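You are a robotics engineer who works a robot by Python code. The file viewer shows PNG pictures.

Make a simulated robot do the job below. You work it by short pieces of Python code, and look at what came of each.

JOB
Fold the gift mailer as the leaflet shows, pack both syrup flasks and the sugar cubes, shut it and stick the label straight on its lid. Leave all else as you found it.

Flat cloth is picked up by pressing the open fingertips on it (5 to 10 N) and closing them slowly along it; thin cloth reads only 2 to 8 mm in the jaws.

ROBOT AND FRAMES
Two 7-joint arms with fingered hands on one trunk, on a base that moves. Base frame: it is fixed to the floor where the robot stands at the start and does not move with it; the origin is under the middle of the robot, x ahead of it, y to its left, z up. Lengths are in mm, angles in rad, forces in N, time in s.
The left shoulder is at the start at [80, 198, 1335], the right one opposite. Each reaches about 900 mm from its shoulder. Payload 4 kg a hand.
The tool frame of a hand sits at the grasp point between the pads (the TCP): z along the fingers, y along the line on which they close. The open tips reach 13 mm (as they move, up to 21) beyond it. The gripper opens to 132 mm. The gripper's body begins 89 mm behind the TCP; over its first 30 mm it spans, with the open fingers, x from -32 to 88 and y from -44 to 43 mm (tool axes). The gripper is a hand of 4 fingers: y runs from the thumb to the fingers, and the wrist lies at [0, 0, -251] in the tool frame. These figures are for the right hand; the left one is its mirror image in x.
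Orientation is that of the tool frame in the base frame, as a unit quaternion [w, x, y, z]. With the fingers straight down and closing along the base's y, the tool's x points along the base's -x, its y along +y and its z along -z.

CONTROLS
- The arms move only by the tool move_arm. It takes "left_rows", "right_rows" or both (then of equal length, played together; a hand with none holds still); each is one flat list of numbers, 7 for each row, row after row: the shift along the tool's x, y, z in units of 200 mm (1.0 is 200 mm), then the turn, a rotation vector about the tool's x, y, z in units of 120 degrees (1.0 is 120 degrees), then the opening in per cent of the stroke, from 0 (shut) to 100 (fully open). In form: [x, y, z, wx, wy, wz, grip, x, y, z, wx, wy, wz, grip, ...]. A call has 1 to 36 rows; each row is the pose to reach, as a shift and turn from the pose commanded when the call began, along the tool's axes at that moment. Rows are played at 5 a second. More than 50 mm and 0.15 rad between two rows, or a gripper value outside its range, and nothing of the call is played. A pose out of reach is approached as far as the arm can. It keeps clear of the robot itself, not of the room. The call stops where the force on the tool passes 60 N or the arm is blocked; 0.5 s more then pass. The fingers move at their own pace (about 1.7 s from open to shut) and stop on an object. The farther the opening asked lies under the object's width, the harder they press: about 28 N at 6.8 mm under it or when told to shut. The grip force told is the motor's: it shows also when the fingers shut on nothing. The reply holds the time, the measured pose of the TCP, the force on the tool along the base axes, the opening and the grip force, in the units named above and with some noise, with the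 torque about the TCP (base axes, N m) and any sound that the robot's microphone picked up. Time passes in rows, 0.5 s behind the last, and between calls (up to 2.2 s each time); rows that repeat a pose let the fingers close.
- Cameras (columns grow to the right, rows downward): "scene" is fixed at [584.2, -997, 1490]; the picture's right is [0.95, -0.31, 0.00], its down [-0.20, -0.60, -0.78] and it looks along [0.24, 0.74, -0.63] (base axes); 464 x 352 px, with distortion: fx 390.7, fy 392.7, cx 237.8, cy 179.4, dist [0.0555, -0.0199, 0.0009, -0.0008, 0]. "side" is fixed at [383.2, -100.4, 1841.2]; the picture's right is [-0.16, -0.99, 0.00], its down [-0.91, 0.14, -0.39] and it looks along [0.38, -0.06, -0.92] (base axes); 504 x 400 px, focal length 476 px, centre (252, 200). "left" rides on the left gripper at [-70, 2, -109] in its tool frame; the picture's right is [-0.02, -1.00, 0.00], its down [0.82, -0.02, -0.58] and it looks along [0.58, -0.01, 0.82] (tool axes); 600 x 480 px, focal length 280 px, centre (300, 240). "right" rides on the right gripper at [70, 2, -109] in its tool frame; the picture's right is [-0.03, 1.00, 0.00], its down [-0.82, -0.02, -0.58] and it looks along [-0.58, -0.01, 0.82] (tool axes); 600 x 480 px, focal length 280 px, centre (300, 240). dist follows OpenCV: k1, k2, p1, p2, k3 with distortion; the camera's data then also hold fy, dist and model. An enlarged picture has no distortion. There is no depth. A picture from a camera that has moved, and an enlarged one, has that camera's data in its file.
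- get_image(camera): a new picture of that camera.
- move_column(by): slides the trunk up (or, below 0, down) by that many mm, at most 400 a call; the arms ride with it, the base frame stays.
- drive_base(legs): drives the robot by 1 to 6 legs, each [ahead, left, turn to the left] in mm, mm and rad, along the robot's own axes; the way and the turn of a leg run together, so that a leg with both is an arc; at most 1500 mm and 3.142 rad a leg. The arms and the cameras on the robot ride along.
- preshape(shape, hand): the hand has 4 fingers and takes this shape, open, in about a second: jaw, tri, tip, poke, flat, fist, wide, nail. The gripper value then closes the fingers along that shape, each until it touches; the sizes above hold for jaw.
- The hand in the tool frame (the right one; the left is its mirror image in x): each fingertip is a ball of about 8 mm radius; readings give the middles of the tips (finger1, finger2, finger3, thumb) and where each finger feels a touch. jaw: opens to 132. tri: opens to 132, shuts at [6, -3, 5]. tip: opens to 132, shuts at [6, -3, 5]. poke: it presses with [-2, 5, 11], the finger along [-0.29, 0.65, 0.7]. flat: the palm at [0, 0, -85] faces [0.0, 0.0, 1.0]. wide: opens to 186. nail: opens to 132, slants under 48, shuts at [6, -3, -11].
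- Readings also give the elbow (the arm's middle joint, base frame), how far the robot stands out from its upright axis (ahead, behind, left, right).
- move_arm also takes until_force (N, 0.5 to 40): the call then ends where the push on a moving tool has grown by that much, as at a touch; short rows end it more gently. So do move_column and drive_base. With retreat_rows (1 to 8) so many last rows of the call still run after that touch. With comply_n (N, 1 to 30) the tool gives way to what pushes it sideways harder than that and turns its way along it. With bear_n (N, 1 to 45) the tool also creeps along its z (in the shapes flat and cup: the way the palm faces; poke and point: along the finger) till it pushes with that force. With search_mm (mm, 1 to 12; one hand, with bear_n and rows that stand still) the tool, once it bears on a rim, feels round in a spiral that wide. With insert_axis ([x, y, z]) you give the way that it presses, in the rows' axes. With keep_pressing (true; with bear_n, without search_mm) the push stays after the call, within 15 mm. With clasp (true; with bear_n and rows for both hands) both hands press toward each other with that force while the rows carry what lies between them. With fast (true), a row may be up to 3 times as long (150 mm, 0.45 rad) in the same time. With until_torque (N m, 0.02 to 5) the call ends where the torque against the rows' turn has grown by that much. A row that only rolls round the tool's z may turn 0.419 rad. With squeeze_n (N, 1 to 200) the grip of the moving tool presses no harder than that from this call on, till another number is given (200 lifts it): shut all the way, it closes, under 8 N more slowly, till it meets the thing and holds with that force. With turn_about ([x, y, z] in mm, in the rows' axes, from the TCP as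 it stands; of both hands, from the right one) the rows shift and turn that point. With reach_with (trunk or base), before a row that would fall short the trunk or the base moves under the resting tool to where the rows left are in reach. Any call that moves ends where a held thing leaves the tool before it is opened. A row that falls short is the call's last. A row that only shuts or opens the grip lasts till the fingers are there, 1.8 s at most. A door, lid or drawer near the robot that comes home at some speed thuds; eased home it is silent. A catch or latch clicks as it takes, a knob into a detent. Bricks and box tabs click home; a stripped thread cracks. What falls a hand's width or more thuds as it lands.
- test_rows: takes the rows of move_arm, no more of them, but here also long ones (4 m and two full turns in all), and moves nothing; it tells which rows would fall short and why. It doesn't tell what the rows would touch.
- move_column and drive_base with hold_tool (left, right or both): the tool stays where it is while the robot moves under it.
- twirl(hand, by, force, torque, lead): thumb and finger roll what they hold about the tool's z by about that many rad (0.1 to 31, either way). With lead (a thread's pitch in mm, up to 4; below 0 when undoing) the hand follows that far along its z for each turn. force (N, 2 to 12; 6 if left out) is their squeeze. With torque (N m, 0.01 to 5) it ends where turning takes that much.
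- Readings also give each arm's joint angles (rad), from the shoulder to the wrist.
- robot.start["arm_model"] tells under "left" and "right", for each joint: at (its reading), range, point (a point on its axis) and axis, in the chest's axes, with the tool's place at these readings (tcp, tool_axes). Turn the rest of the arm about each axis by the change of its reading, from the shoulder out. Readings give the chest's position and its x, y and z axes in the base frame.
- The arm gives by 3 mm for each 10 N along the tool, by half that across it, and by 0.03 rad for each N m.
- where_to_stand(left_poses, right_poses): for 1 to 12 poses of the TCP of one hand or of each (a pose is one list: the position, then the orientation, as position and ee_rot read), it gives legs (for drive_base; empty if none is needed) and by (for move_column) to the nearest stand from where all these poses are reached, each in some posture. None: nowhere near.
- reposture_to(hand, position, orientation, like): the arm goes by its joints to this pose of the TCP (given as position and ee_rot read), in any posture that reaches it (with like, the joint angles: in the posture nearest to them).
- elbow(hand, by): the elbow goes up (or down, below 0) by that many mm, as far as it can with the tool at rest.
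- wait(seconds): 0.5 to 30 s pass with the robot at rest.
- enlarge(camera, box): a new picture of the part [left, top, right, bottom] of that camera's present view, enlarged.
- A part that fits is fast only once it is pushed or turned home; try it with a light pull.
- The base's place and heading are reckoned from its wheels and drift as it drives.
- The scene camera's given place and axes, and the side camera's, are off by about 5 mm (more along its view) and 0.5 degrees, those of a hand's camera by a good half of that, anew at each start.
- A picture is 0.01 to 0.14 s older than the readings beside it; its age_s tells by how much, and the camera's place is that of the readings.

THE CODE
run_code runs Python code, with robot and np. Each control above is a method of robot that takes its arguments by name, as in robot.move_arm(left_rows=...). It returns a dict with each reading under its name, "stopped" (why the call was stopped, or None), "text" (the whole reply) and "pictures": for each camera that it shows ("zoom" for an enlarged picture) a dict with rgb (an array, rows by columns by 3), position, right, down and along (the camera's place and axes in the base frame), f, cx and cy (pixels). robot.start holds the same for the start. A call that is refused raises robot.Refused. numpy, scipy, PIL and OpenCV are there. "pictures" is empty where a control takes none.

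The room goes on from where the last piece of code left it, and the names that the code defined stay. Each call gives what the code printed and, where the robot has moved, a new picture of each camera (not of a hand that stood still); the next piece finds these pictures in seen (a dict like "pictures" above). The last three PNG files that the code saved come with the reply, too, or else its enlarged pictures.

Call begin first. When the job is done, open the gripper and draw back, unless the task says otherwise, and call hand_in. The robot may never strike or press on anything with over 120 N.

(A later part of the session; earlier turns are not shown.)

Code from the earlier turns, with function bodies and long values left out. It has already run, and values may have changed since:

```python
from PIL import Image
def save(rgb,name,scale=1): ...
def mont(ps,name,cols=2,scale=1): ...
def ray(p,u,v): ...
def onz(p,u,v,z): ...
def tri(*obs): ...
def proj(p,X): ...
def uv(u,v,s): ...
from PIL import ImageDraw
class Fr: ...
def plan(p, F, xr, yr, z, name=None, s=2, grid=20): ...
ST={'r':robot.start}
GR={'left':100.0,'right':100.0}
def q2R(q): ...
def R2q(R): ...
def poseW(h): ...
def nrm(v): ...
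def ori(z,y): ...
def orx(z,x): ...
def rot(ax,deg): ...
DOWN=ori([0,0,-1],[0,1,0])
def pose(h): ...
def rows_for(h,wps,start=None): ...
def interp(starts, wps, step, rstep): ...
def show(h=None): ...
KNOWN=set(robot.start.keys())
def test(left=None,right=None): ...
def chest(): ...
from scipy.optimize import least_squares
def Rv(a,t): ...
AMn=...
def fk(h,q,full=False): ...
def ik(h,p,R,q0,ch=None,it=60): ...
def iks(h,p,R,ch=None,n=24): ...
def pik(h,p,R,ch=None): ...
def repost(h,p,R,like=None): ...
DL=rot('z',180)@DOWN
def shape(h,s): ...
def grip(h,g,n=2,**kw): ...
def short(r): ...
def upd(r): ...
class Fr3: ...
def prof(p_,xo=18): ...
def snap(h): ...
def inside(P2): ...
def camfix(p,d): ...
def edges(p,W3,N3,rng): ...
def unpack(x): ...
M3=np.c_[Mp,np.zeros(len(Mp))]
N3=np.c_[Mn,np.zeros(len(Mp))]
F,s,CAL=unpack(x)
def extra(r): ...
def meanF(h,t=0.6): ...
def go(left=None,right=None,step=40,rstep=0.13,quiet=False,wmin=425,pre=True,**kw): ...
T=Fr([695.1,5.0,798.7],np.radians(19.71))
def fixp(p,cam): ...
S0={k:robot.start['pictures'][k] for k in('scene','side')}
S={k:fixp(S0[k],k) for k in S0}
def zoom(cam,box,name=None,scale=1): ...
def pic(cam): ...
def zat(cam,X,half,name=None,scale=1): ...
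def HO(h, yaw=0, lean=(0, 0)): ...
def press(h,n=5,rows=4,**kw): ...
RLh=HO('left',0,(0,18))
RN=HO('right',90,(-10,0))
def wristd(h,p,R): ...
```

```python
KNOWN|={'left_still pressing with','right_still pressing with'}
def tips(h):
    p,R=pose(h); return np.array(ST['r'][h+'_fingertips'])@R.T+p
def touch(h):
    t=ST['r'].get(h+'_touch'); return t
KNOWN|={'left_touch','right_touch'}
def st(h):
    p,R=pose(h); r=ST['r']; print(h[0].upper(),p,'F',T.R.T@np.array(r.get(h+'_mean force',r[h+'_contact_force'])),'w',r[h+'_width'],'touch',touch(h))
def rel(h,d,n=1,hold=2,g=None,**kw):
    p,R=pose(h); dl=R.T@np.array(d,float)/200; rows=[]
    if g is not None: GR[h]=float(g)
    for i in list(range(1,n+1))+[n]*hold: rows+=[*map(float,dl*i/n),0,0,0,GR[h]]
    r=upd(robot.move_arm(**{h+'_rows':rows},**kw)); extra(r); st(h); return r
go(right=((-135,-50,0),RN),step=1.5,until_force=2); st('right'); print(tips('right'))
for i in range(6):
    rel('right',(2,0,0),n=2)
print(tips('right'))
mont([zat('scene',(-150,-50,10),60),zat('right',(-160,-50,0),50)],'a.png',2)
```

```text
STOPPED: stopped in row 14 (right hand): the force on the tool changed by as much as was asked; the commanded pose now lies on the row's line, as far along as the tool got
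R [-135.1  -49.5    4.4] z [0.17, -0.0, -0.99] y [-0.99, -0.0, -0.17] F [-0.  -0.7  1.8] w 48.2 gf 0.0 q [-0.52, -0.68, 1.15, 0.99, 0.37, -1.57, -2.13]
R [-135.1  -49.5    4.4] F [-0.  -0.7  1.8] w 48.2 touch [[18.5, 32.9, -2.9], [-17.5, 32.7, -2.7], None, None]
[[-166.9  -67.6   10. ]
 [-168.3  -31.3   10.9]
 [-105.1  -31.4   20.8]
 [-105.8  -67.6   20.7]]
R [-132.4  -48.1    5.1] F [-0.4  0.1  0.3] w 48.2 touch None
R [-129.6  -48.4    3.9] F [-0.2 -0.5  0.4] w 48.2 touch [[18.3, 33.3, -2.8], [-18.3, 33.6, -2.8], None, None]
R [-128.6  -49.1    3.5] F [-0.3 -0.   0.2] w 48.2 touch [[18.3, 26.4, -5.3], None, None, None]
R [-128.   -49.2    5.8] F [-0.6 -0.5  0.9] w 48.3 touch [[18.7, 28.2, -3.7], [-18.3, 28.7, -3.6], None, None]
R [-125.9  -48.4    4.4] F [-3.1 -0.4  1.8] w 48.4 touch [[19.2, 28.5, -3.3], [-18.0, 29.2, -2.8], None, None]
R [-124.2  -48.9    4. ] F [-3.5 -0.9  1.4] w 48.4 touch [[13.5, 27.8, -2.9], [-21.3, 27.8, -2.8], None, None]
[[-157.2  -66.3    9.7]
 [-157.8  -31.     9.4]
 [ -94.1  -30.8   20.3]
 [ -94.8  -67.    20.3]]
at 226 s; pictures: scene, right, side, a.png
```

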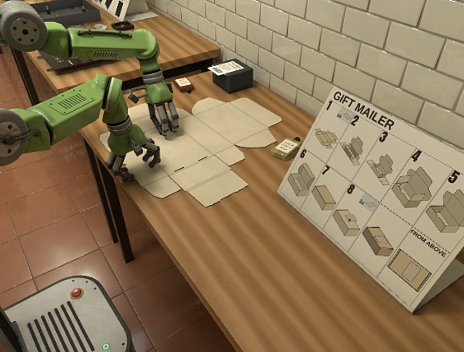

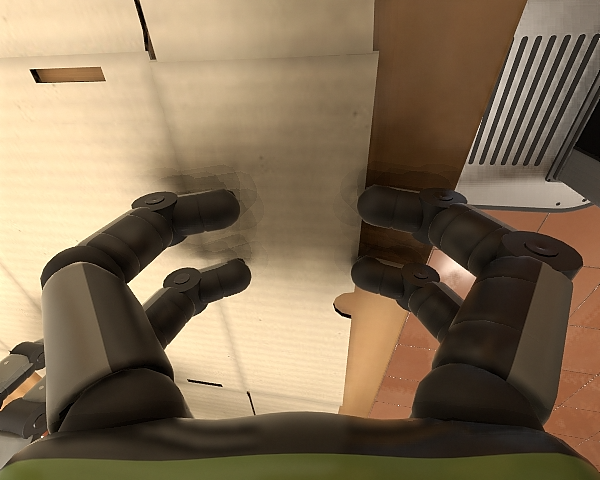

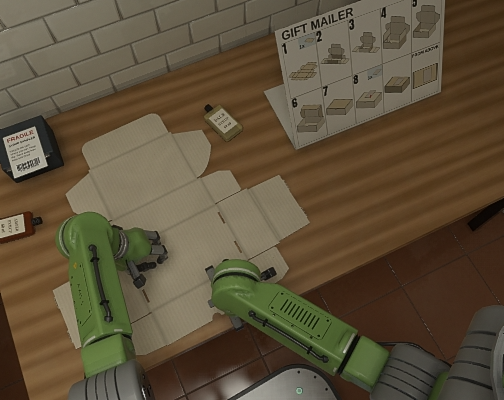

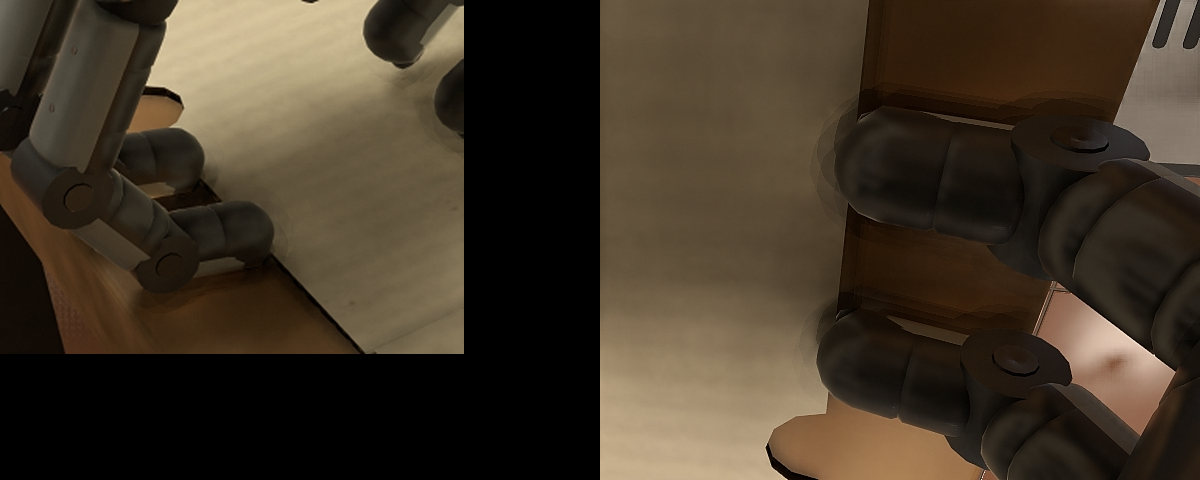

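```python
for d in ((0.3,0,3),(0.5,0,4),(1,0,5)):
    rel('right',d,n=3)
print(tips('right'))
mont([zat('scene',(-150,-50,10),60),zat('right',(-160,-50,0),50)],'a.png',2)
```

```text
R [-122.9  -48.4    7.1] F [-2.5 -0.8 -0.3] w 48.0 touch [[14.3, 27.1, -3.0], [-23.1, 27.8, -2.5], None, None]
R [-120.8  -48.2   10.8] F [ 0.2 -0.1  0.2] w 48.2 touch None
R [-121.4  -48.2   16.6] F [-0.2 -0.   0.1] w 48.2 touch None
[[-154.3  -66.    22.6]
 [-154.   -29.9   22.5]
 [ -91.3  -30.1   33. ]
 [ -92.   -66.3   32.8]]
at 231 s; pictures: scene, right, side, a.png
```

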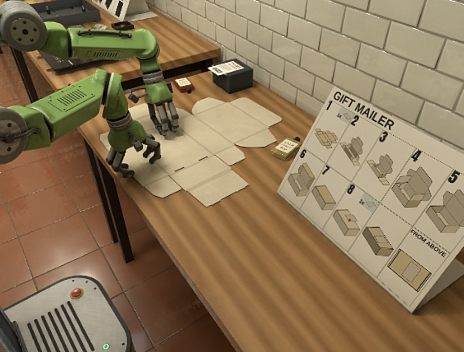

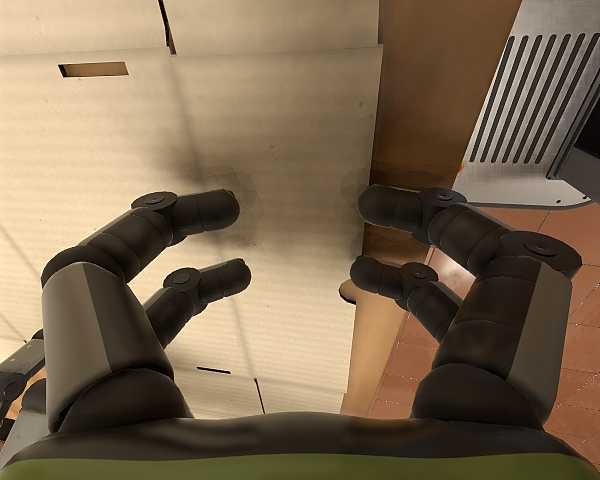

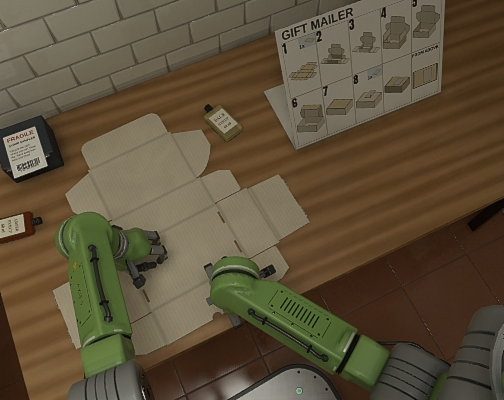

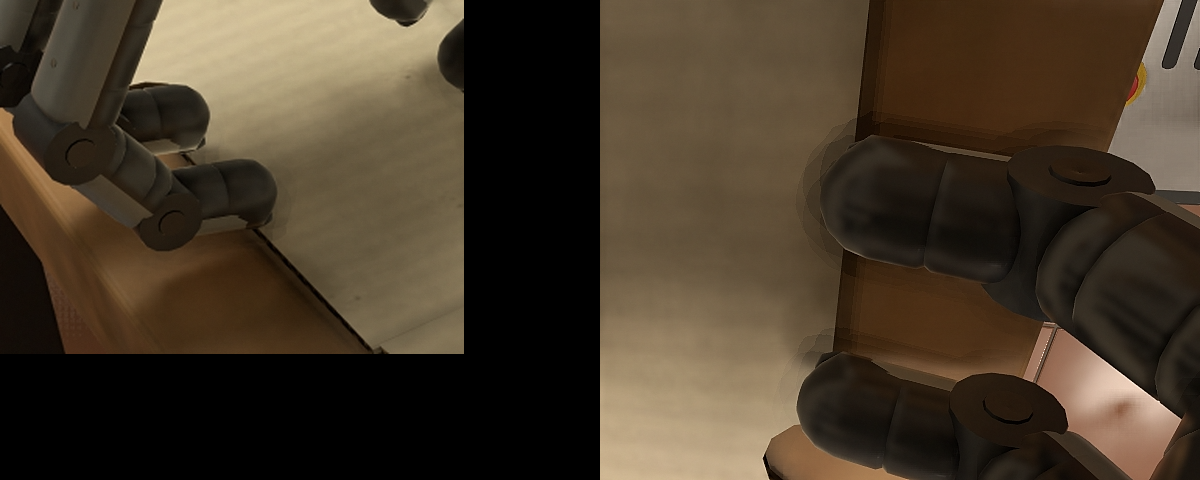

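```python
k=1.0142
def sym(pts): return pts+[(x,-y) for x,y in pts[::-1]]
# panels in flat coordinates: name: (parent, hinge point, hinge axis (positive = folds up/in), outline)
XB=76.5;YB=119.7;XF=156.7;XK=157.7;XL=305.7;XT=380.8;YE=117.6;YO=201.8;YS=208;YI=287;YL=109.5
PAN={'base':(None,None,None,sym([(-XB,YB),(XB,YB)])),
'F':('base',(-XB,0),(0,1,0),sym([(-XF,YE),(-XB,YE)])),
'B':('base',(XB,0),(0,-1,0),sym([(XB,YE),(XK,YE)])),
'lid':('B',(XK,0),(0,-1,0),sym([(XK,YL),(XL,YL)])),
'tuck':('lid',(XL,0),(0,-1,0),sym([(XL,104.5),(362,104.5),(375,99),(XT,86)]))}
for nm,s_ in (('L',1),('R',-1)):
    m=lambda pts:[(x,y*s_) for x,y in pts]; ax=(s_,0,0)
    PAN['eF'+nm]=('F',(0,YE*s_),ax,m([(-155,YE),(-151,164),(-138.5,189.6),(-82,189.6),(-79.5,187),(-79.5,YE)]))
    PAN['eB'+nm]=('B',(0,YE*s_),ax,m([(155.5,YE),(152,164),(139,189.6),(82,189.6),(79.5,187),(79.5,YE)]))
    PAN['w'+nm]=('lid',(0,YL*s_),ax,m([(160,YL),(162,122),(168,134),(179,148),(198,165),(223,181.3),(274.5,181.3),(299.5,YL)]))
    PAN['o'+nm]=('base',(0,YB*s_),ax,m([(-78,YB),(-78,YO),(78,YO),(78,YB)]))
    PAN['s'+nm]=('o'+nm,(0,YO*s_),ax,m([(-74,YO),(-74,YS),(74,YS),(74,YO)]))
    PAN['i'+nm]=('s'+nm,(0,YS*s_),ax,m([(-74,YS),(-70.5,YI),(-54,YI),(-53,291),(-28,291),(-27,YI),(27,YI),(28,291),(53,291),(54,YI),(70.5,YI),(74,YS)]))
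BOX={'x':0.,'y':0.,'a':0.,**{n:0. for n in PAN if n!='base'}}
def ptf(n,B=None):
    B=B or BOX
    if n=='base': return rot('z',B['a']),np.array([B['x'],B['y'],B.get('z',0)+1.6])
    par,hp,ax,_=PAN[n]; R,t=ptf(par,B); Rh=rot(ax,B[n]); hp=np.array([*hp,0.])
    return R@Rh,R@(hp-Rh@hp)+t
def ppt(n,xy,z=0,B=None):
    R,t=ptf(n,B); xy=np.atleast_2d(np.array(xy,float)); return (np.c_[xy,np.full(len(xy),z)]@R.T+t).squeeze()
def overlay(p,B=None,scale=1,pans=None,z=1.5,marks=None):
    I=Image.fromarray(np.asarray(p['rgb']).astype(np.uint8))
    if scale!=1: I=I.resize((int(I.width*scale),int(I.height*scale)),Image.LANCZOS)
    d=ImageDraw.Draw(I,'RGBA')
    for n in (pans or PAN):
        X=T.w(ppt(n,PAN[n][3],z,B))
        if ((X-p['position'])@p['along']).min()<15: continue
        q=(proj(p,X)+0.5)*scale-0.5; d.line([tuple(a) for a in q]+[tuple(q[0])],fill=(0,255,255,150),width=1)
    for X in (marks if marks is not None else []):
        q=(proj(p,T.w(X))[0]+0.5)*scale-0.5; d.ellipse([q[0]-3,q[1]-3,q[0]+3,q[1]+3],outline=(255,0,0,255))
    return np.array(I)
MpS=M3*k
def fitflat(pics,sel=None):
    sel=np.ones(len(MpS),bool) if sel is None else sel(MpS)
    x=np.array([BOX['x'],BOX['y'],BOX['a']])
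    for rng in (20,12,6,4):
        Rz=rot('z',x[2]); W=T.w(MpS[sel]@Rz.T+[x[0],x[1],3]); Nn=N3[sel]@Rz.T@T.R.T; Xs=[];Ms=[];Ns=[]
        for p in pics:
            g,Q=edges(p,W,Nn,rng); Xs+=[T.l(onz(p,u,v,T.o[2]+3)) for u,v in Q[g]]; Ms+=list(MpS[sel][g]); Ns+=list(N3[sel][g])
        Xs,Ms,Ns=map(np.array,(Xs,Ms,Ns))
        f=lambda x:(((Xs-[x[0],x[1],3])@rot('z',x[2])-Ms)*Ns).sum(1)
        x=least_squares(f,x,loss='soft_l1',f_scale=0.5).x
    print('fit',np.round(x,2).tolist(),len(Xs),round(float(np.median(np.abs(f(x)))),2)); BOX['x'],BOX['y'],BOX['a']=map(float,x)
go(right=((-140,-50,45),RN),quiet=True)
go(left=[((35,65,50),RLh),((45,10,50),DL,100)],quiet=True); grip('left',100)
go(left=((45,10,20),DL),quiet=True); go(left=((45,10,8),DL),step=1.5,until_force=4); press('left',20,rows=6); st('left')
p1,p2=zat('side',(60,0,0),380),zat('scene',(60,0,0),330); fitflat([p1,p2])
mont([overlay(p1,scale=1.3),overlay(p2,scale=1.3)],'a.png',2)
```

```text
STOPPED: stopped in row 6 (left hand): the force on the tool changed by as much as was asked; the commanded pose now lies on the row's line, as far along as the tool got
L [44.3  8.8 17.1] z [0.0, 0.0, -1.0] y [0.0, -1.0, 0.0] F [-0.6 -0.5  2.4] w 131.7 gf 0.1 q [-0.37, 0.43, 0.66, 0.22, 0.45, -1.54, -0.75]
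L [45.6  9.  14.9] z [0.01, 0.0, -1.0] y [0.0, -1.0, -0.0] F [-4.7  1.1 18.6] w 130.2 gf 0.0 q [-0.37, 0.45, 0.62, 0.21, 0.44, -1.52, -0.76]
L [45.6  9.  14.9] F [-3.9  0.8 16.5] w 130.2 touch [[-18.8, 76.0, 11.0], [18.4, 75.1, 12.0], [18.6, -76.0, 11.4], [-19.0, -77.5, 9.4]]
fit [4.22, 0.86, 1.25] 512 0.21
at 238 s; pictures: scene, right, left, side, a.png
```

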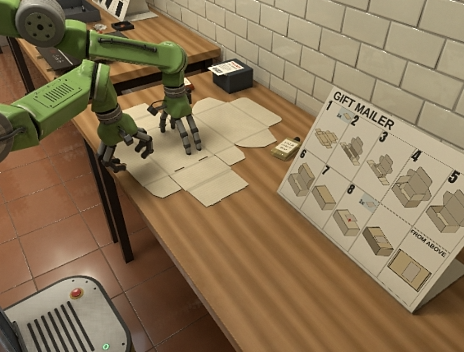

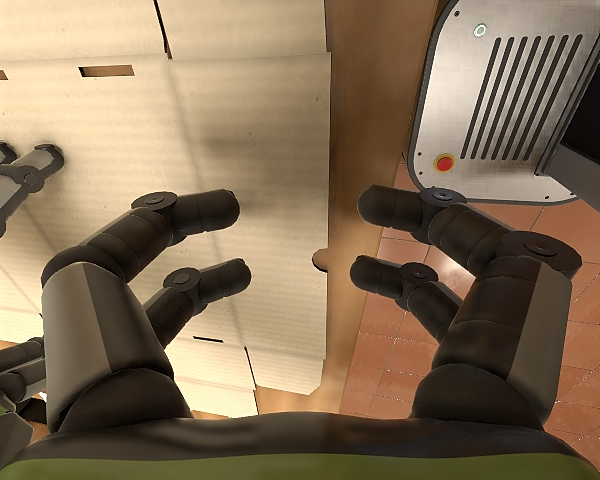

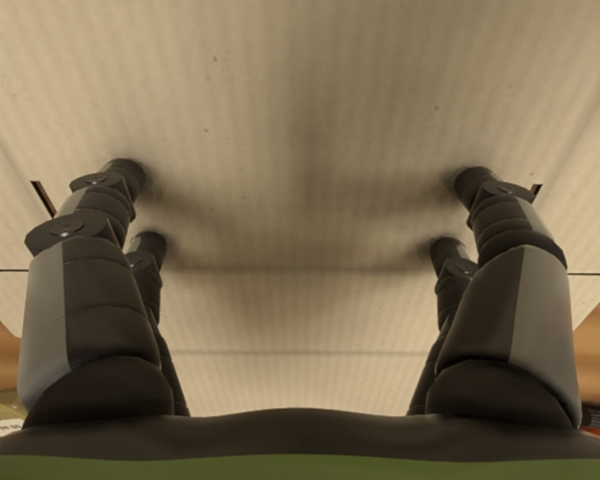

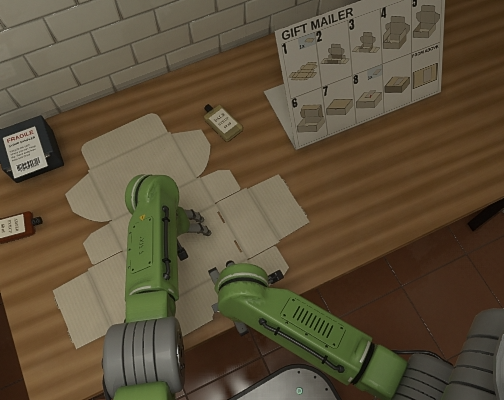

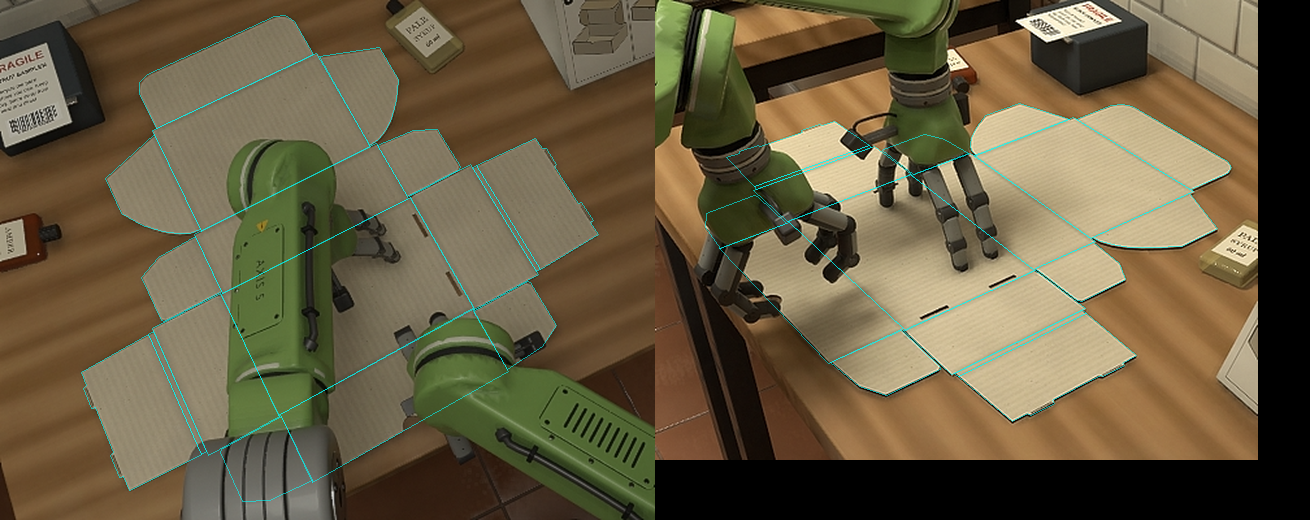

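```python
RN=HO('right',91,(-11,0))
def at(pt,off,R): return np.array(pt,float)-R@np.array(off,float)
NAIL=(0,28,-3)
e=ppt('F',(-XF,-45))
go(right=(at(e+[-6,0,8],NAIL,RN),RN),quiet=True)
go(right=(at(e+[-6,0,-5],NAIL,RN),RN),step=1.2,until_force=1.5); st('right')
p,R=pose('right'); print('nail',p+R@NAIL)
for i in range(8):
    r=rel('right',(1.5,0,0),n=1,hold=2)
    if (T.R.T@np.array(r['right_mean force']))[0]<-6.5: break
p,R=pose('right'); print('nail',p+R@NAIL)
wp=[(p+[80*(1-np.cos(a)),0,80*np.sin(a)],R) for a in np.radians(np.arange(3,40,3))]
go(right=wp); st('right')
mont([zat('scene',(-130,-50,30),90),zat('right',(-140,-50,40),70)],'a.png',2)
```

```text
STOPPED: stopped in row 8 (right hand): the force on the tool changed by as much as was asked; the commanded pose now lies on the row's line, as far along as the tool got
R [-128.8  -46.9    5.3] z [0.19, -0.0, -0.98] y [-0.98, -0.02, -0.19] F [-0.5  0.2 -0.3] w 48.3 gf 0.1 q [-0.52, -0.66, 1.14, 0.99, 0.35, -1.55, -2.15]
R [-128.8  -46.9    5.3] F [-0.5  0.2 -0.3] w 48.3 touch None
nail [-156.8  -47.4    3. ]
R [-126.5  -47.6    5.2] F [ 0.  -0.2 -0.2] w 48.3 touch None
R [-123.9  -47.7    4.3] F [-0.  -0.3  0.7] w 48.3 touch None
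R [-123.3  -47.8    5.2] F [-0.8  0.1  0.2] w 48.4 touch [[17.2, 25.7, -5.9], None, None, None]
R [-121.4  -47.7    6.4] F [-1.5 -0.   1. ] w 48.4 touch [[18.0, 28.4, -4.4], [-18.0, 28.0, -3.7], None, None]
R [-121.   -47.7    6.1] F [-3.5  0.5  2.3] w 48.4 touch [[17.4, 28.2, -2.9], [-18.7, 28.0, -3.9], None, None]
R [-120.8  -47.6    6.1] F [-5.4 -0.1  2.8] w 48.4 touch [[18.3, 30.1, -2.9], [-17.7, 28.6, -4.0], None, None]
R [-120.8  -48.     7.2] F [-8.  -0.4  2.6] w 48.8 touch [[18.4, 29.2, -3.3], [-18.6, 29.7, -3.2], None, None]
nail [-148.8  -48.5    4.9]
R [-100.9  -47.6   54.1] z [0.19, -0.0, -0.98] y [-0.98, -0.02, -0.19] F [ 0.1  1.1 -0.5] w 48.3 gf 0.0 q [-0.48, -0.64, 1.24, 0.99, 0.43, -1.71, -2.14]
R [-100.9  -47.6   54.1] F [ 0.1  1.1 -0.5] w 48.3 touch None
at 252 s; pictures: scene, right, side, a.png
```

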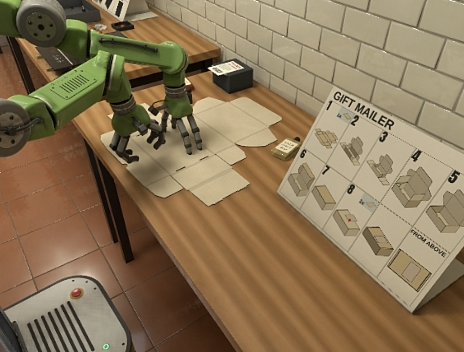

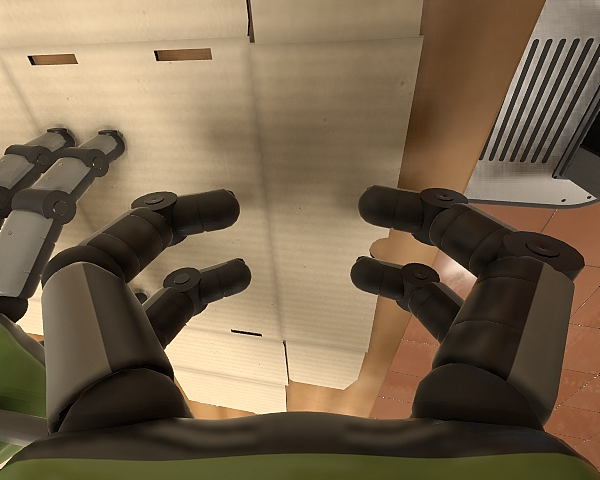

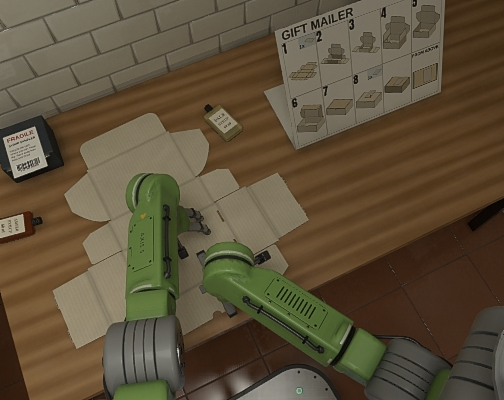

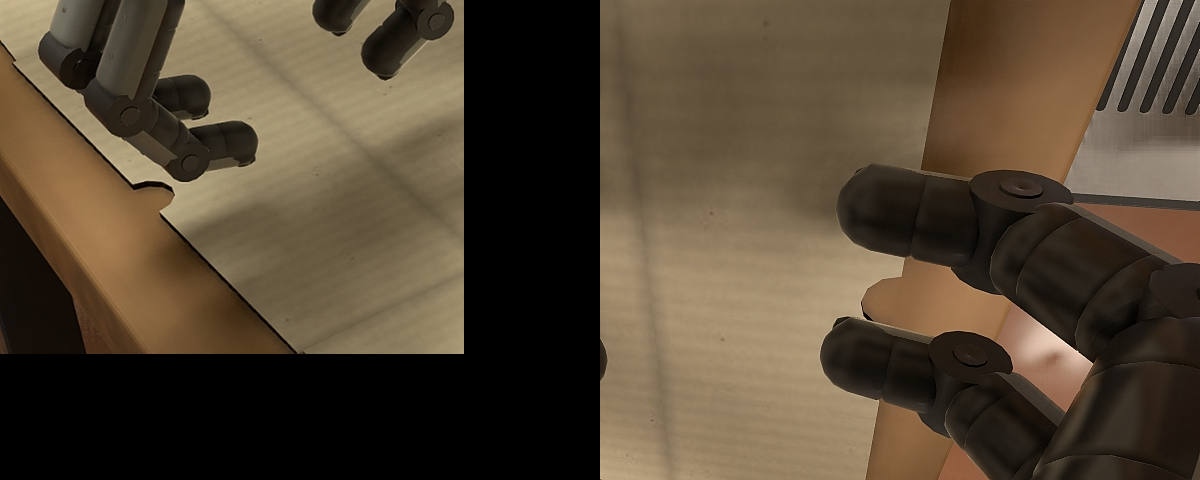

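```python
e=ppt('F',(-XF,-45))
RN=HO('right',91,(-9,0))
go(right=[(at(e+[-7,0,40],NAIL,RN),RN),(at(e+[-7,0,6],NAIL,RN),RN)],quiet=True)
go(right=(at(e+[-7,0,-5],NAIL,RN),RN),step=1.0,until_force=3); st('right')
for i in range(3):
    r=rel('right',(0,0,-0.8),n=1,hold=2)
    if (T.R.T@np.array(r['right_mean force']))[2]>3: break
p,R=pose('right'); print('nail',p+R@NAIL)
r=rel('right',(9,0,0),n=6,hold=2)
p,R=pose('right'); print('nail',p+R@NAIL)
mont([zat('scene',(-150,-50,10),45),zat('right',(-155,-50,0),40)],'a.png',2)
```

```text
STOPPED: stopped in row 11 (right hand): the force on the tool changed by as much as was asked; the commanded pose now lies on the row's line, as far along as the tool got
R [-129.5  -48.1    1.9] z [0.15, 0.0, -0.99] y [-0.99, -0.02, -0.15] F [-0.2 -0.2  2.4] w 48.2 gf 0.1 q [-0.51, -0.64, 1.14, 0.97, 0.39, -1.58, -2.16]
R [-129.5  -48.1    1.9] F [-0.2 -0.2  2.4] w 48.2 touch [[19.0, 31.2, -3.6], [-18.2, 32.1, -2.8], None, None]
R [-129.7  -48.2    2. ] F [-0.7  0.2  2.4] w 48.0 touch [[18.4, 30.7, -2.5], [-18.0, 32.1, -3.1], None, None]
R [-129.2  -47.9    1.9] F [-1.5 -1.   5. ] w 48.3 touch [[18.7, 30.3, -3.5], [-17.7, 30.8, -3.4], None, None]
nail [-157.4  -48.6    0.6]
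R [-122.   -48.     2.5] F [-0.9  0.6  3.4] w 48.5 touch [[19.3, 32.0, -3.6], [-18.5, 31.3, -3.2], None, None]
nail [-150.1  -48.6    1.2]
at 259 s; pictures: scene, right, side, a.png
```

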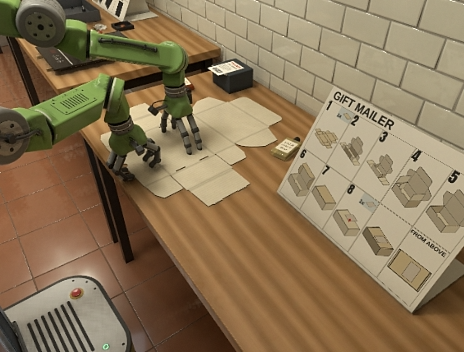

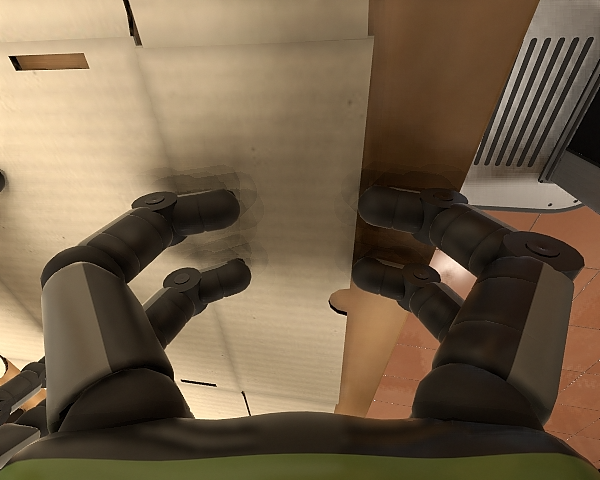

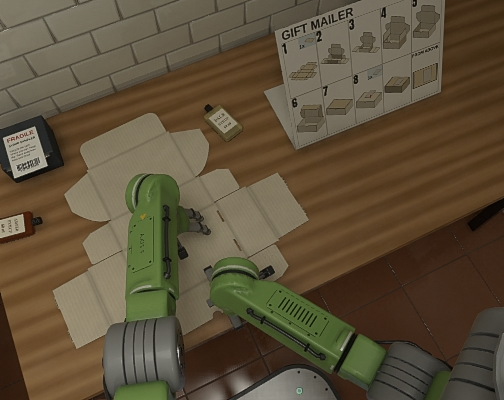

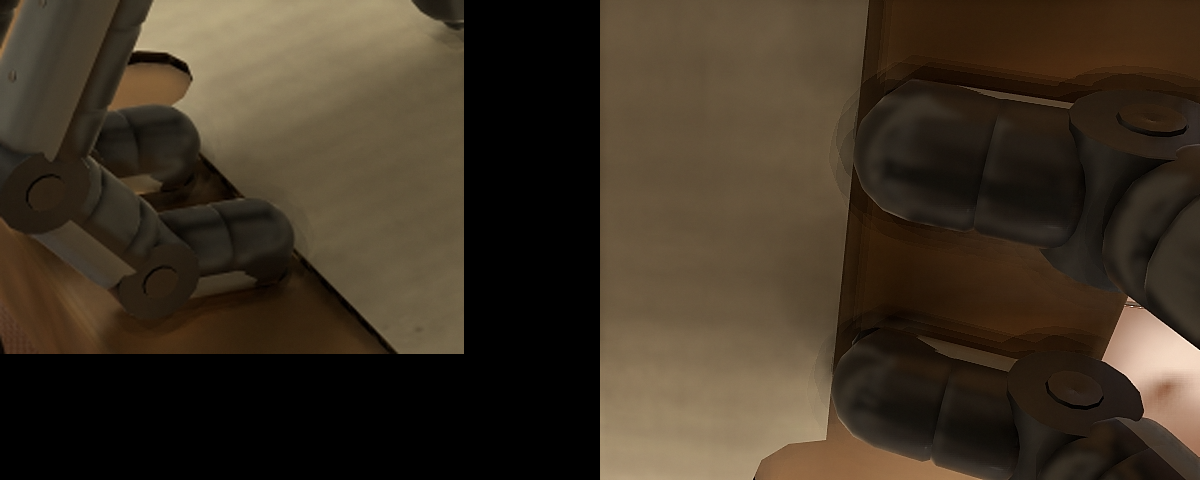

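```python
def Fm(h): r=ST['r']; return T.R.T@np.array(r.get(h+'_mean force',r[h+'_contact_force']))
for i in range(8):
    r=rel('right',(1.5,0,0),n=1,hold=2)
    if Fm('right')[0]<-6.5: break
p,R=pose('right'); print('nail',p+R@NAIL); st('left')
ims=[zat('scene',(-150,-50,10),45)]
wp=[(p+[80*(1-np.cos(a))+0.5,0,80*np.sin(a)],R) for a in np.radians(np.arange(2,11,2))]
go(right=wp,pre=False); st('right')
ims.append(zat('scene',(-150,-50,10),45))
mont(ims,'a.png',2)
```

```text
R [-120.9  -46.7    2.6] F [-1.3 -0.9  2.9] w 48.4 touch [[18.8, 30.2, -2.9], [-17.5, 29.2, -4.1], None, None]
R [-120.7  -46.5    3.9] F [-4.3  0.5  4.3] w 48.5 touch [[18.8, 29.5, -3.6], [-18.1, 28.2, -4.3], None, None]
R [-120.6  -46.4    4. ] F [-6.8 -0.1  5.8] w 48.4 touch [[18.3, 27.5, -3.1], [-17.7, 27.9, -4.7], None, None]
nail [-148.8  -47.     2.8]
L [48.1  6.6 15.4] F [ 1.1 -0.5 19.2] w 132.0 touch [[-19.9, 75.6, 11.6], [17.2, 73.6, 11.7], [18.0, -74.0, 11.6], [-20.0, -77.2, 11.6]]
R [-119.8  -47.5   13.3] z [0.15, 0.0, -0.99] y [-0.99, -0.02, -0.15] F [-6.4  0.3 -0.8] w 48.3 gf 0.0 q [-0.49, -0.61, 1.15, 0.95, 0.41, -1.62, -2.17]
R [-119.8  -47.5   13.3] F [-6.4  0.3 -0.8] w 48.3 touch [[16.2, 28.1, -2.5], [-20.8, 27.8, -1.8], None, None]
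at 264 s; pictures: scene, right, side, a.png
```

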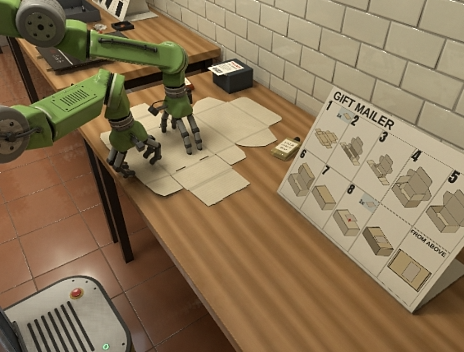

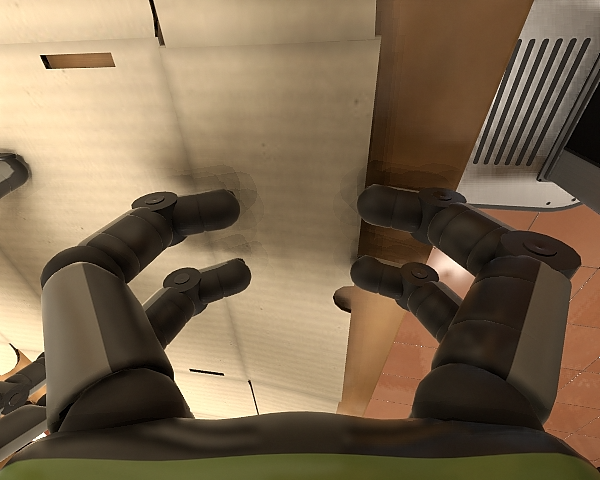

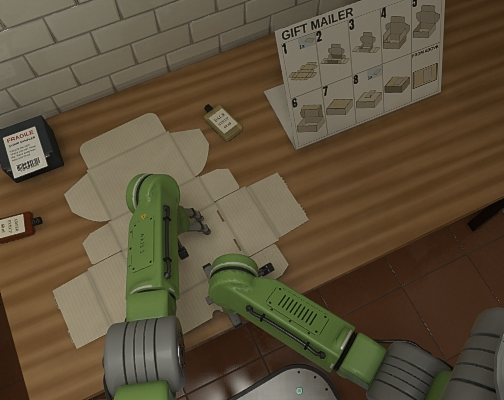

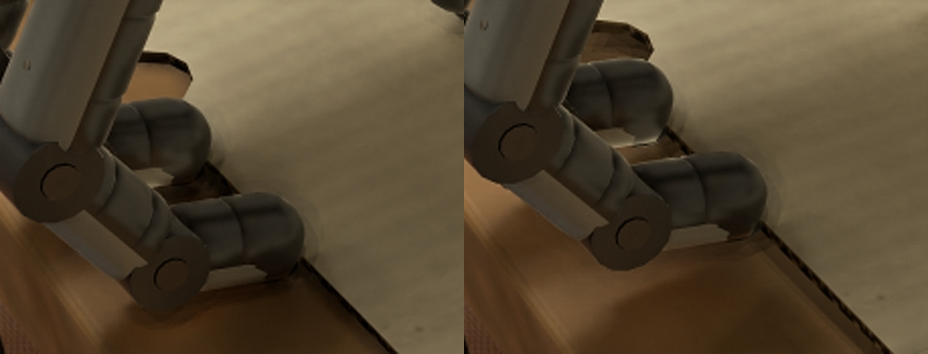

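```python
p,R=pose('right'); a0=np.radians(7.5)
def arc(a): return np.array([-80*np.cos(a),0,80*np.sin(a)])
wp=[(p+arc(a)-arc(a0),R) for a in np.radians(np.arange(10,26,2.5))]
go(right=wp,pre=False); st('right')
if touch('right'):
    p,R=pose('right'); a0=np.radians(25)
    wp=[(p+arc(a)-arc(a0),R) for a in np.radians(np.arange(27.5,46,2.5))]
    go(right=wp,pre=False); st('right')
mont([zat('scene',(-130,-50,30),110),zat('right',(-140,-50,40),70)],'a.png',2)
```

```text
R [-108.4  -46.9   38.1] z [0.16, 0.0, -0.99] y [-0.99, -0.02, -0.16] F [0.1 0.2 0.1] w 48.3 gf 0.1 q [-0.48, -0.62, 1.21, 0.96, 0.45, -1.7, -2.15]
R [-108.4  -46.9   38.1] F [0.1 0.2 0.1] w 48.3 touch None
at 266 s; pictures: scene, right, side, a.png
```

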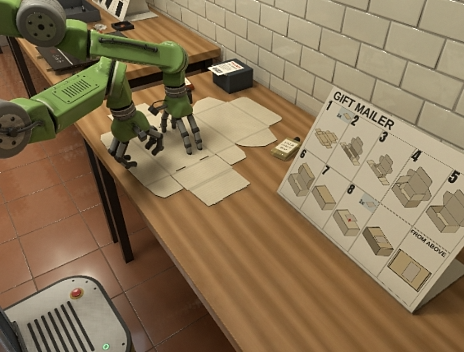

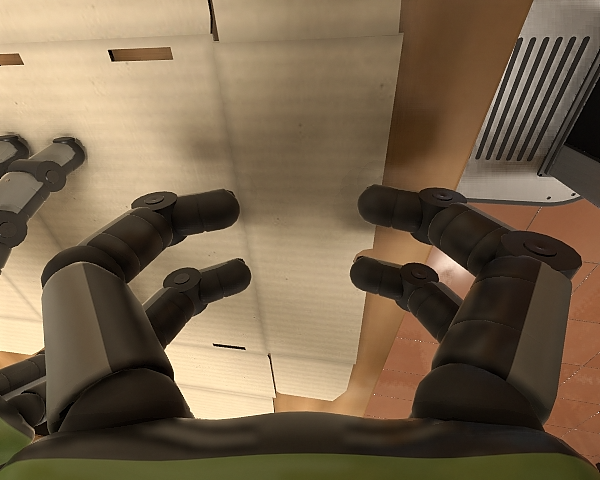

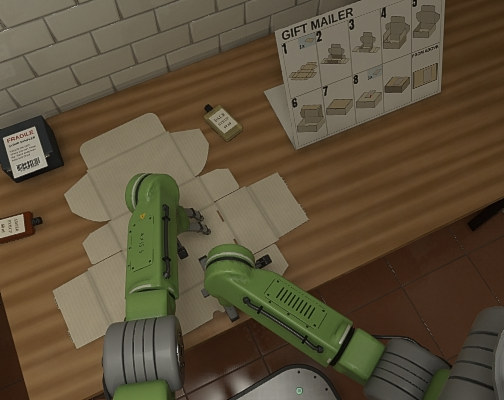

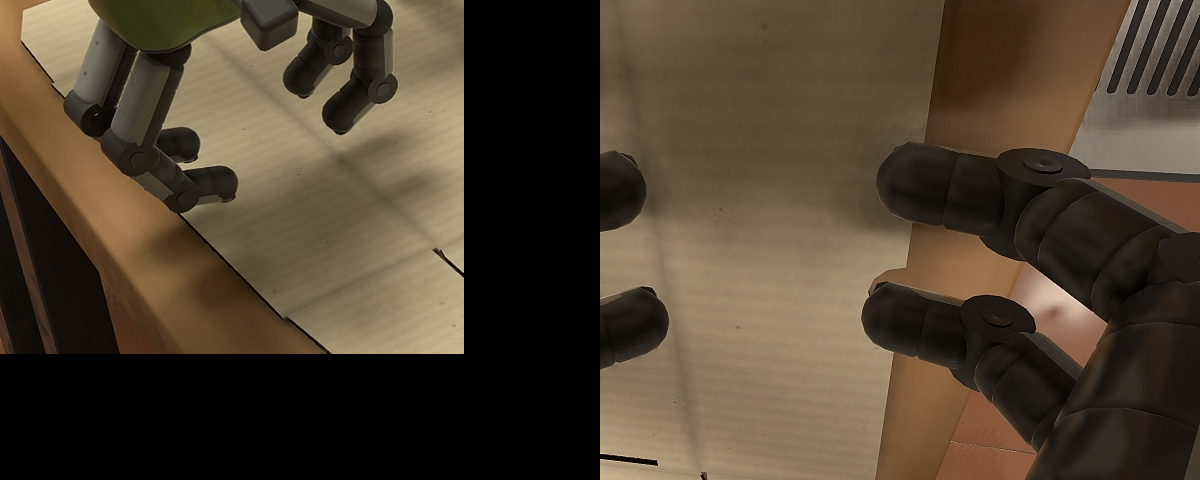

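```python
go(right=((-130,-230,60),HO('right',90,(-5,0))),quiet=True)
p1,p2=zat('side',(60,0,0),380),zat('scene',(60,0,0),330); fitflat([p1,p2])
press('left',10,rows=5)
p,R=pose('left')
go(left=(p+[-72,0,0],rot('z',-BOX['a'])@R),step=6,bear_n=10,keep_pressing=True); st('left')
BOX['x']-=72; BOX['a']=0
p1,p2=zat('side',(0,0,0),380),zat('scene',(0,0,0),330); fitflat([p1,p2],lambda M:M[:,0]>-120)
plan(p1,T,[-260,100],[-320,320],3,'a.png',s=1.5);
```

```text
Traceback (most recent call last):
  File "code30", line 2, in <module>
    go(right=((-130,-230,60),HO('right',90,(-5,0))),quiet=True)
    ~~^^^^^^^^^^^^^^^^^^^^^^^^^^^^^^^^^^^^^^^^^^^^^^^^^^^^^^^^^
  File "code20", line 14, in go
    if min(d)<min(wmin,d0-3): raise RuntimeError(f'{h} wrist too near {min(d):.0f}')
                              ^^^^^^^^^^^^^^^^^^^^^^^^^^^^^^^^^^^^^^^^^^^^^^^^^^^^^^
RuntimeError: right wrist too near 400
at 266 s; pictures: none, as the robot has not moved
```

```python
go(right=((-90,-250,60),HO('right',80,(0,0))),quiet=True)
p1,p2=zat('side',(60,0,0),380),zat('scene',(60,0,0),330); fitflat([p1,p2])
press('left',10,rows=5)
p,R=pose('left')
go(left=(p+[-72,0,0],rot('z',-BOX['a'])@R),step=6,bear_n=10,keep_pressing=True); st('left')
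BOX['x']-=72; BOX['a']=0
p1,p2=zat('side',(0,0,0),380),zat('scene',(0,0,0),330); fitflat([p1,p2],lambda M:M[:,0]>-120)
plan(p1,T,[-260,100],[-320,320],3,'a.png',s=1.5);
```

```text
fit [7.02, 0.45, 1.87] 555 0.21
L [47.9  8.1 16.2] z [0.01, 0.0, -1.0] y [0.0, -1.0, -0.0] F [ 2.7 -0.1  9.6] w 132.1 gf 0.0 q [-0.37, 0.44, 0.64, 0.22, 0.44, -1.53, -0.75]
L [-25.    7.9  15.4] z [0.01, 0.0, -1.0] y [-0.03, -1.0, -0.0] F [4.9 0.7 9.6] w 131.2 gf 0.0 q [-0.43, -0.01, 1.04, 0.35, 0.49, -1.64, -0.69]
L [-25.    7.9  15.4] F [4.9 0.7 9.6] w 131.2 touch [[-19.1, 73.9, 10.9], [17.7, 74.0, 11.8], [17.7, -73.4, 12.0], [-18.8, -73.8, 10.4]]
fit [-67.62, 0.92, 1.1] 28 0.9
at 272 s; pictures: scene, right, left, side, a.png
```

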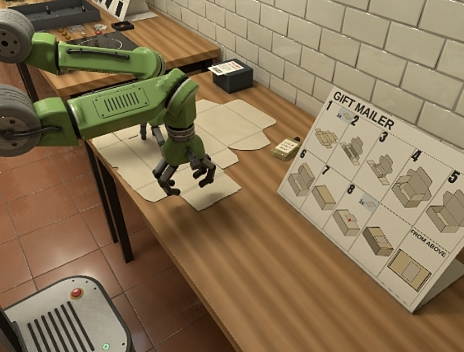

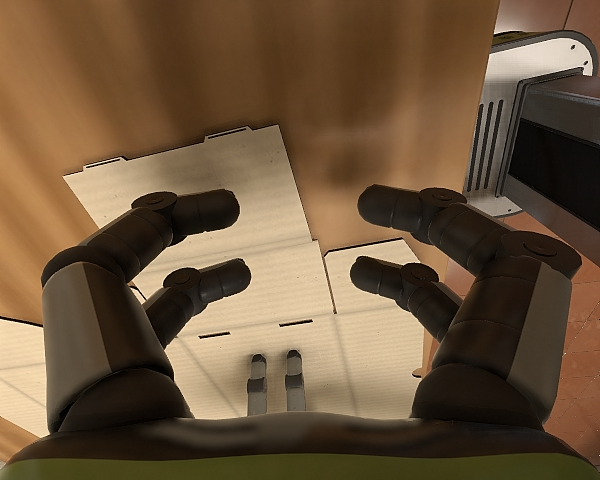

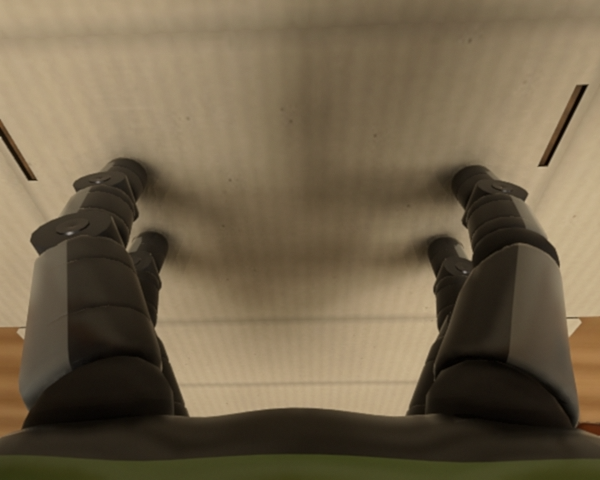

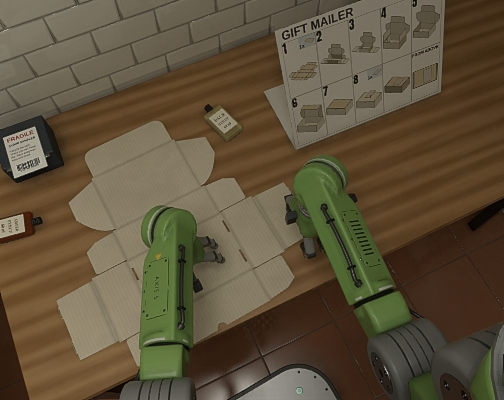

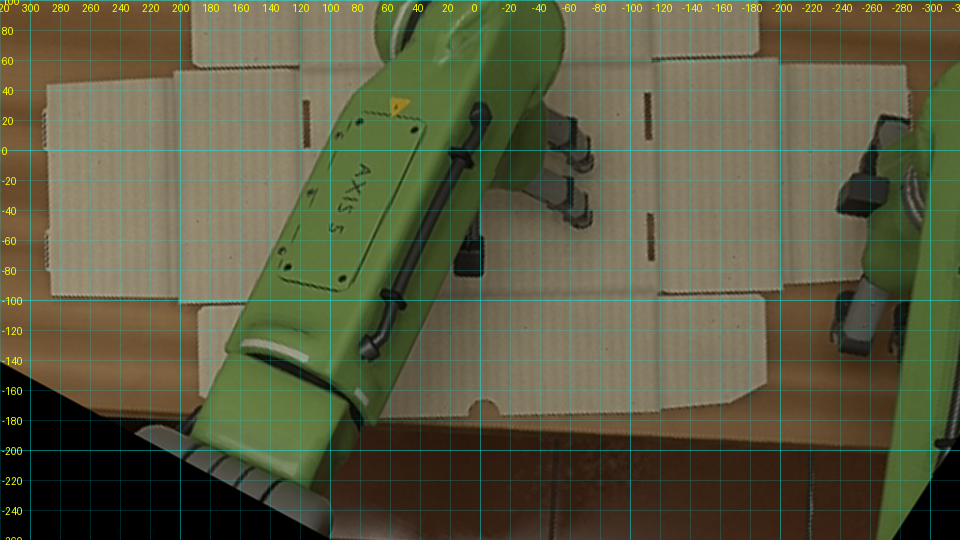

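```python
BOX['x']=-19;BOX['a']=1.2; fitflat([p1,p2],lambda M:M[:,0]>-120)
p,R=pose('left'); go(left=(p+[0,0,35],R),quiet=True)
shape('right','jaw')
eL=ppt('iL',(72,245));eR=ppt('iR',(72,-245))
pL=np.r_[eL[:2]+[34,0],0];pR=np.r_[eR[:2]+[34,0],0]
go(left=[(pL+[0,0,50],DL,3),(pL+[0,0,22],DL,3)],right=[(pR+[0,0,50],DOWN,3),(pR+[0,0,22],DOWN,3)])
for h,pp,R in (('left',pL,DL),('right',pR,DOWN)):
    go(**{h:(pp+[0,0,8],R)},step=1.2,until_force=2,quiet=True); st(h)
go(left=(np.r_[pose('left')[0][:2]*[0,1]+[-68+72+18+6,0],pose('left')[0][2]],DL),right=(np.r_[pose('right')[0][:2]*[0,1]+[-68+72+18+6,0],pose('right')[0][2]],DOWN),step=5,bear_n=1.5)
st('left');st('right')
BOX['x']=-66;BOX['a']=0
p1,p2=zat('side',(0,0,0),380),zat('scene',(0,0,0),330); fitflat([p1,p2],lambda M:M[:,0]>-120)
plan(p1,T,[-260,100],[-320,320],3,'a.png',s=1.5);
```

```text
fit [-20.53, 0.88, 1.32] 425 0.21
L [ 79.6 247.4  20.6] z [0.0, 0.0, -1.0] y [-0.0, -1.0, -0.0] F [-0.7  0.5 -0.5] w 5.0 gf 0.0 q [0.09, 0.42, 0.65, 0.26, 0.46, -1.57, -1.21]
R [  89.6 -241.7   20.5] z [0.0, 0.0, -1.0] y [0.0, 1.0, 0.0] F [-0.4 -0.3 -0.4] w 3.5 gf 0.1 q [0.08, 0.47, 0.61, 0.23, 0.46, -1.56, -1.19]
  STOPPED: stopped in row 8 (left hand): the force on the tool changed by as much as was asked; the commanded pose now lies on the row's line, as far along as the tool got
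L [ 80.8 248.5  15.6] F [ 0.1 -0.   0.3] w 5.0 touch [None, None, None, [-15.9, -11.1, 14.5]]
  STOPPED: stopped in row 6 (right hand): the force on the tool changed by as much as was asked; the commanded pose now lies on the row's line, as far along as the tool got
R [  89.5 -241.5   15.1] F [ 0.6 -1.   0.4] w 4.0 touch [None, None, None, [20.5, -11.3, 14.8]]
L [ 27.4 248.3  15.8] z [0.0, 0.0, -1.0] y [0.0, -1.0, -0.0] F [0.3 0.5 1.7] w 4.1 gf 0.1 q [0.11, 0.09, 0.92, 0.37, 0.5, -1.66, -1.19]
R [  26.8 -241.5   14.6] z [0.0, 0.0, -1.0] y [0.0, 1.0, 0.0] F [ 0.2 -0.7  2.4] w 5.2 gf 0.2 q [0.09, 0.06, 0.96, 0.37, 0.5, -1.66, -1.16]
L [ 27.4 248.3  15.8] F [0.3 0.5 1.7] w 4.1 touch [[-20.6, 9.8, 12.5], None, None, [-18.4, -11.0, 13.9]]
R [  26.8 -241.5   14.6] F [ 0.2 -0.7  2.4] w 5.2 touch [None, [-17.3, 8.2, 13.9], [-16.9, -9.9, 13.4], [22.0, -11.9, 14.2]]
fit [-69.42, 2.43, 0.12] 340 0.21
at 284 s; pictures: scene, right, left, side, a.png
```

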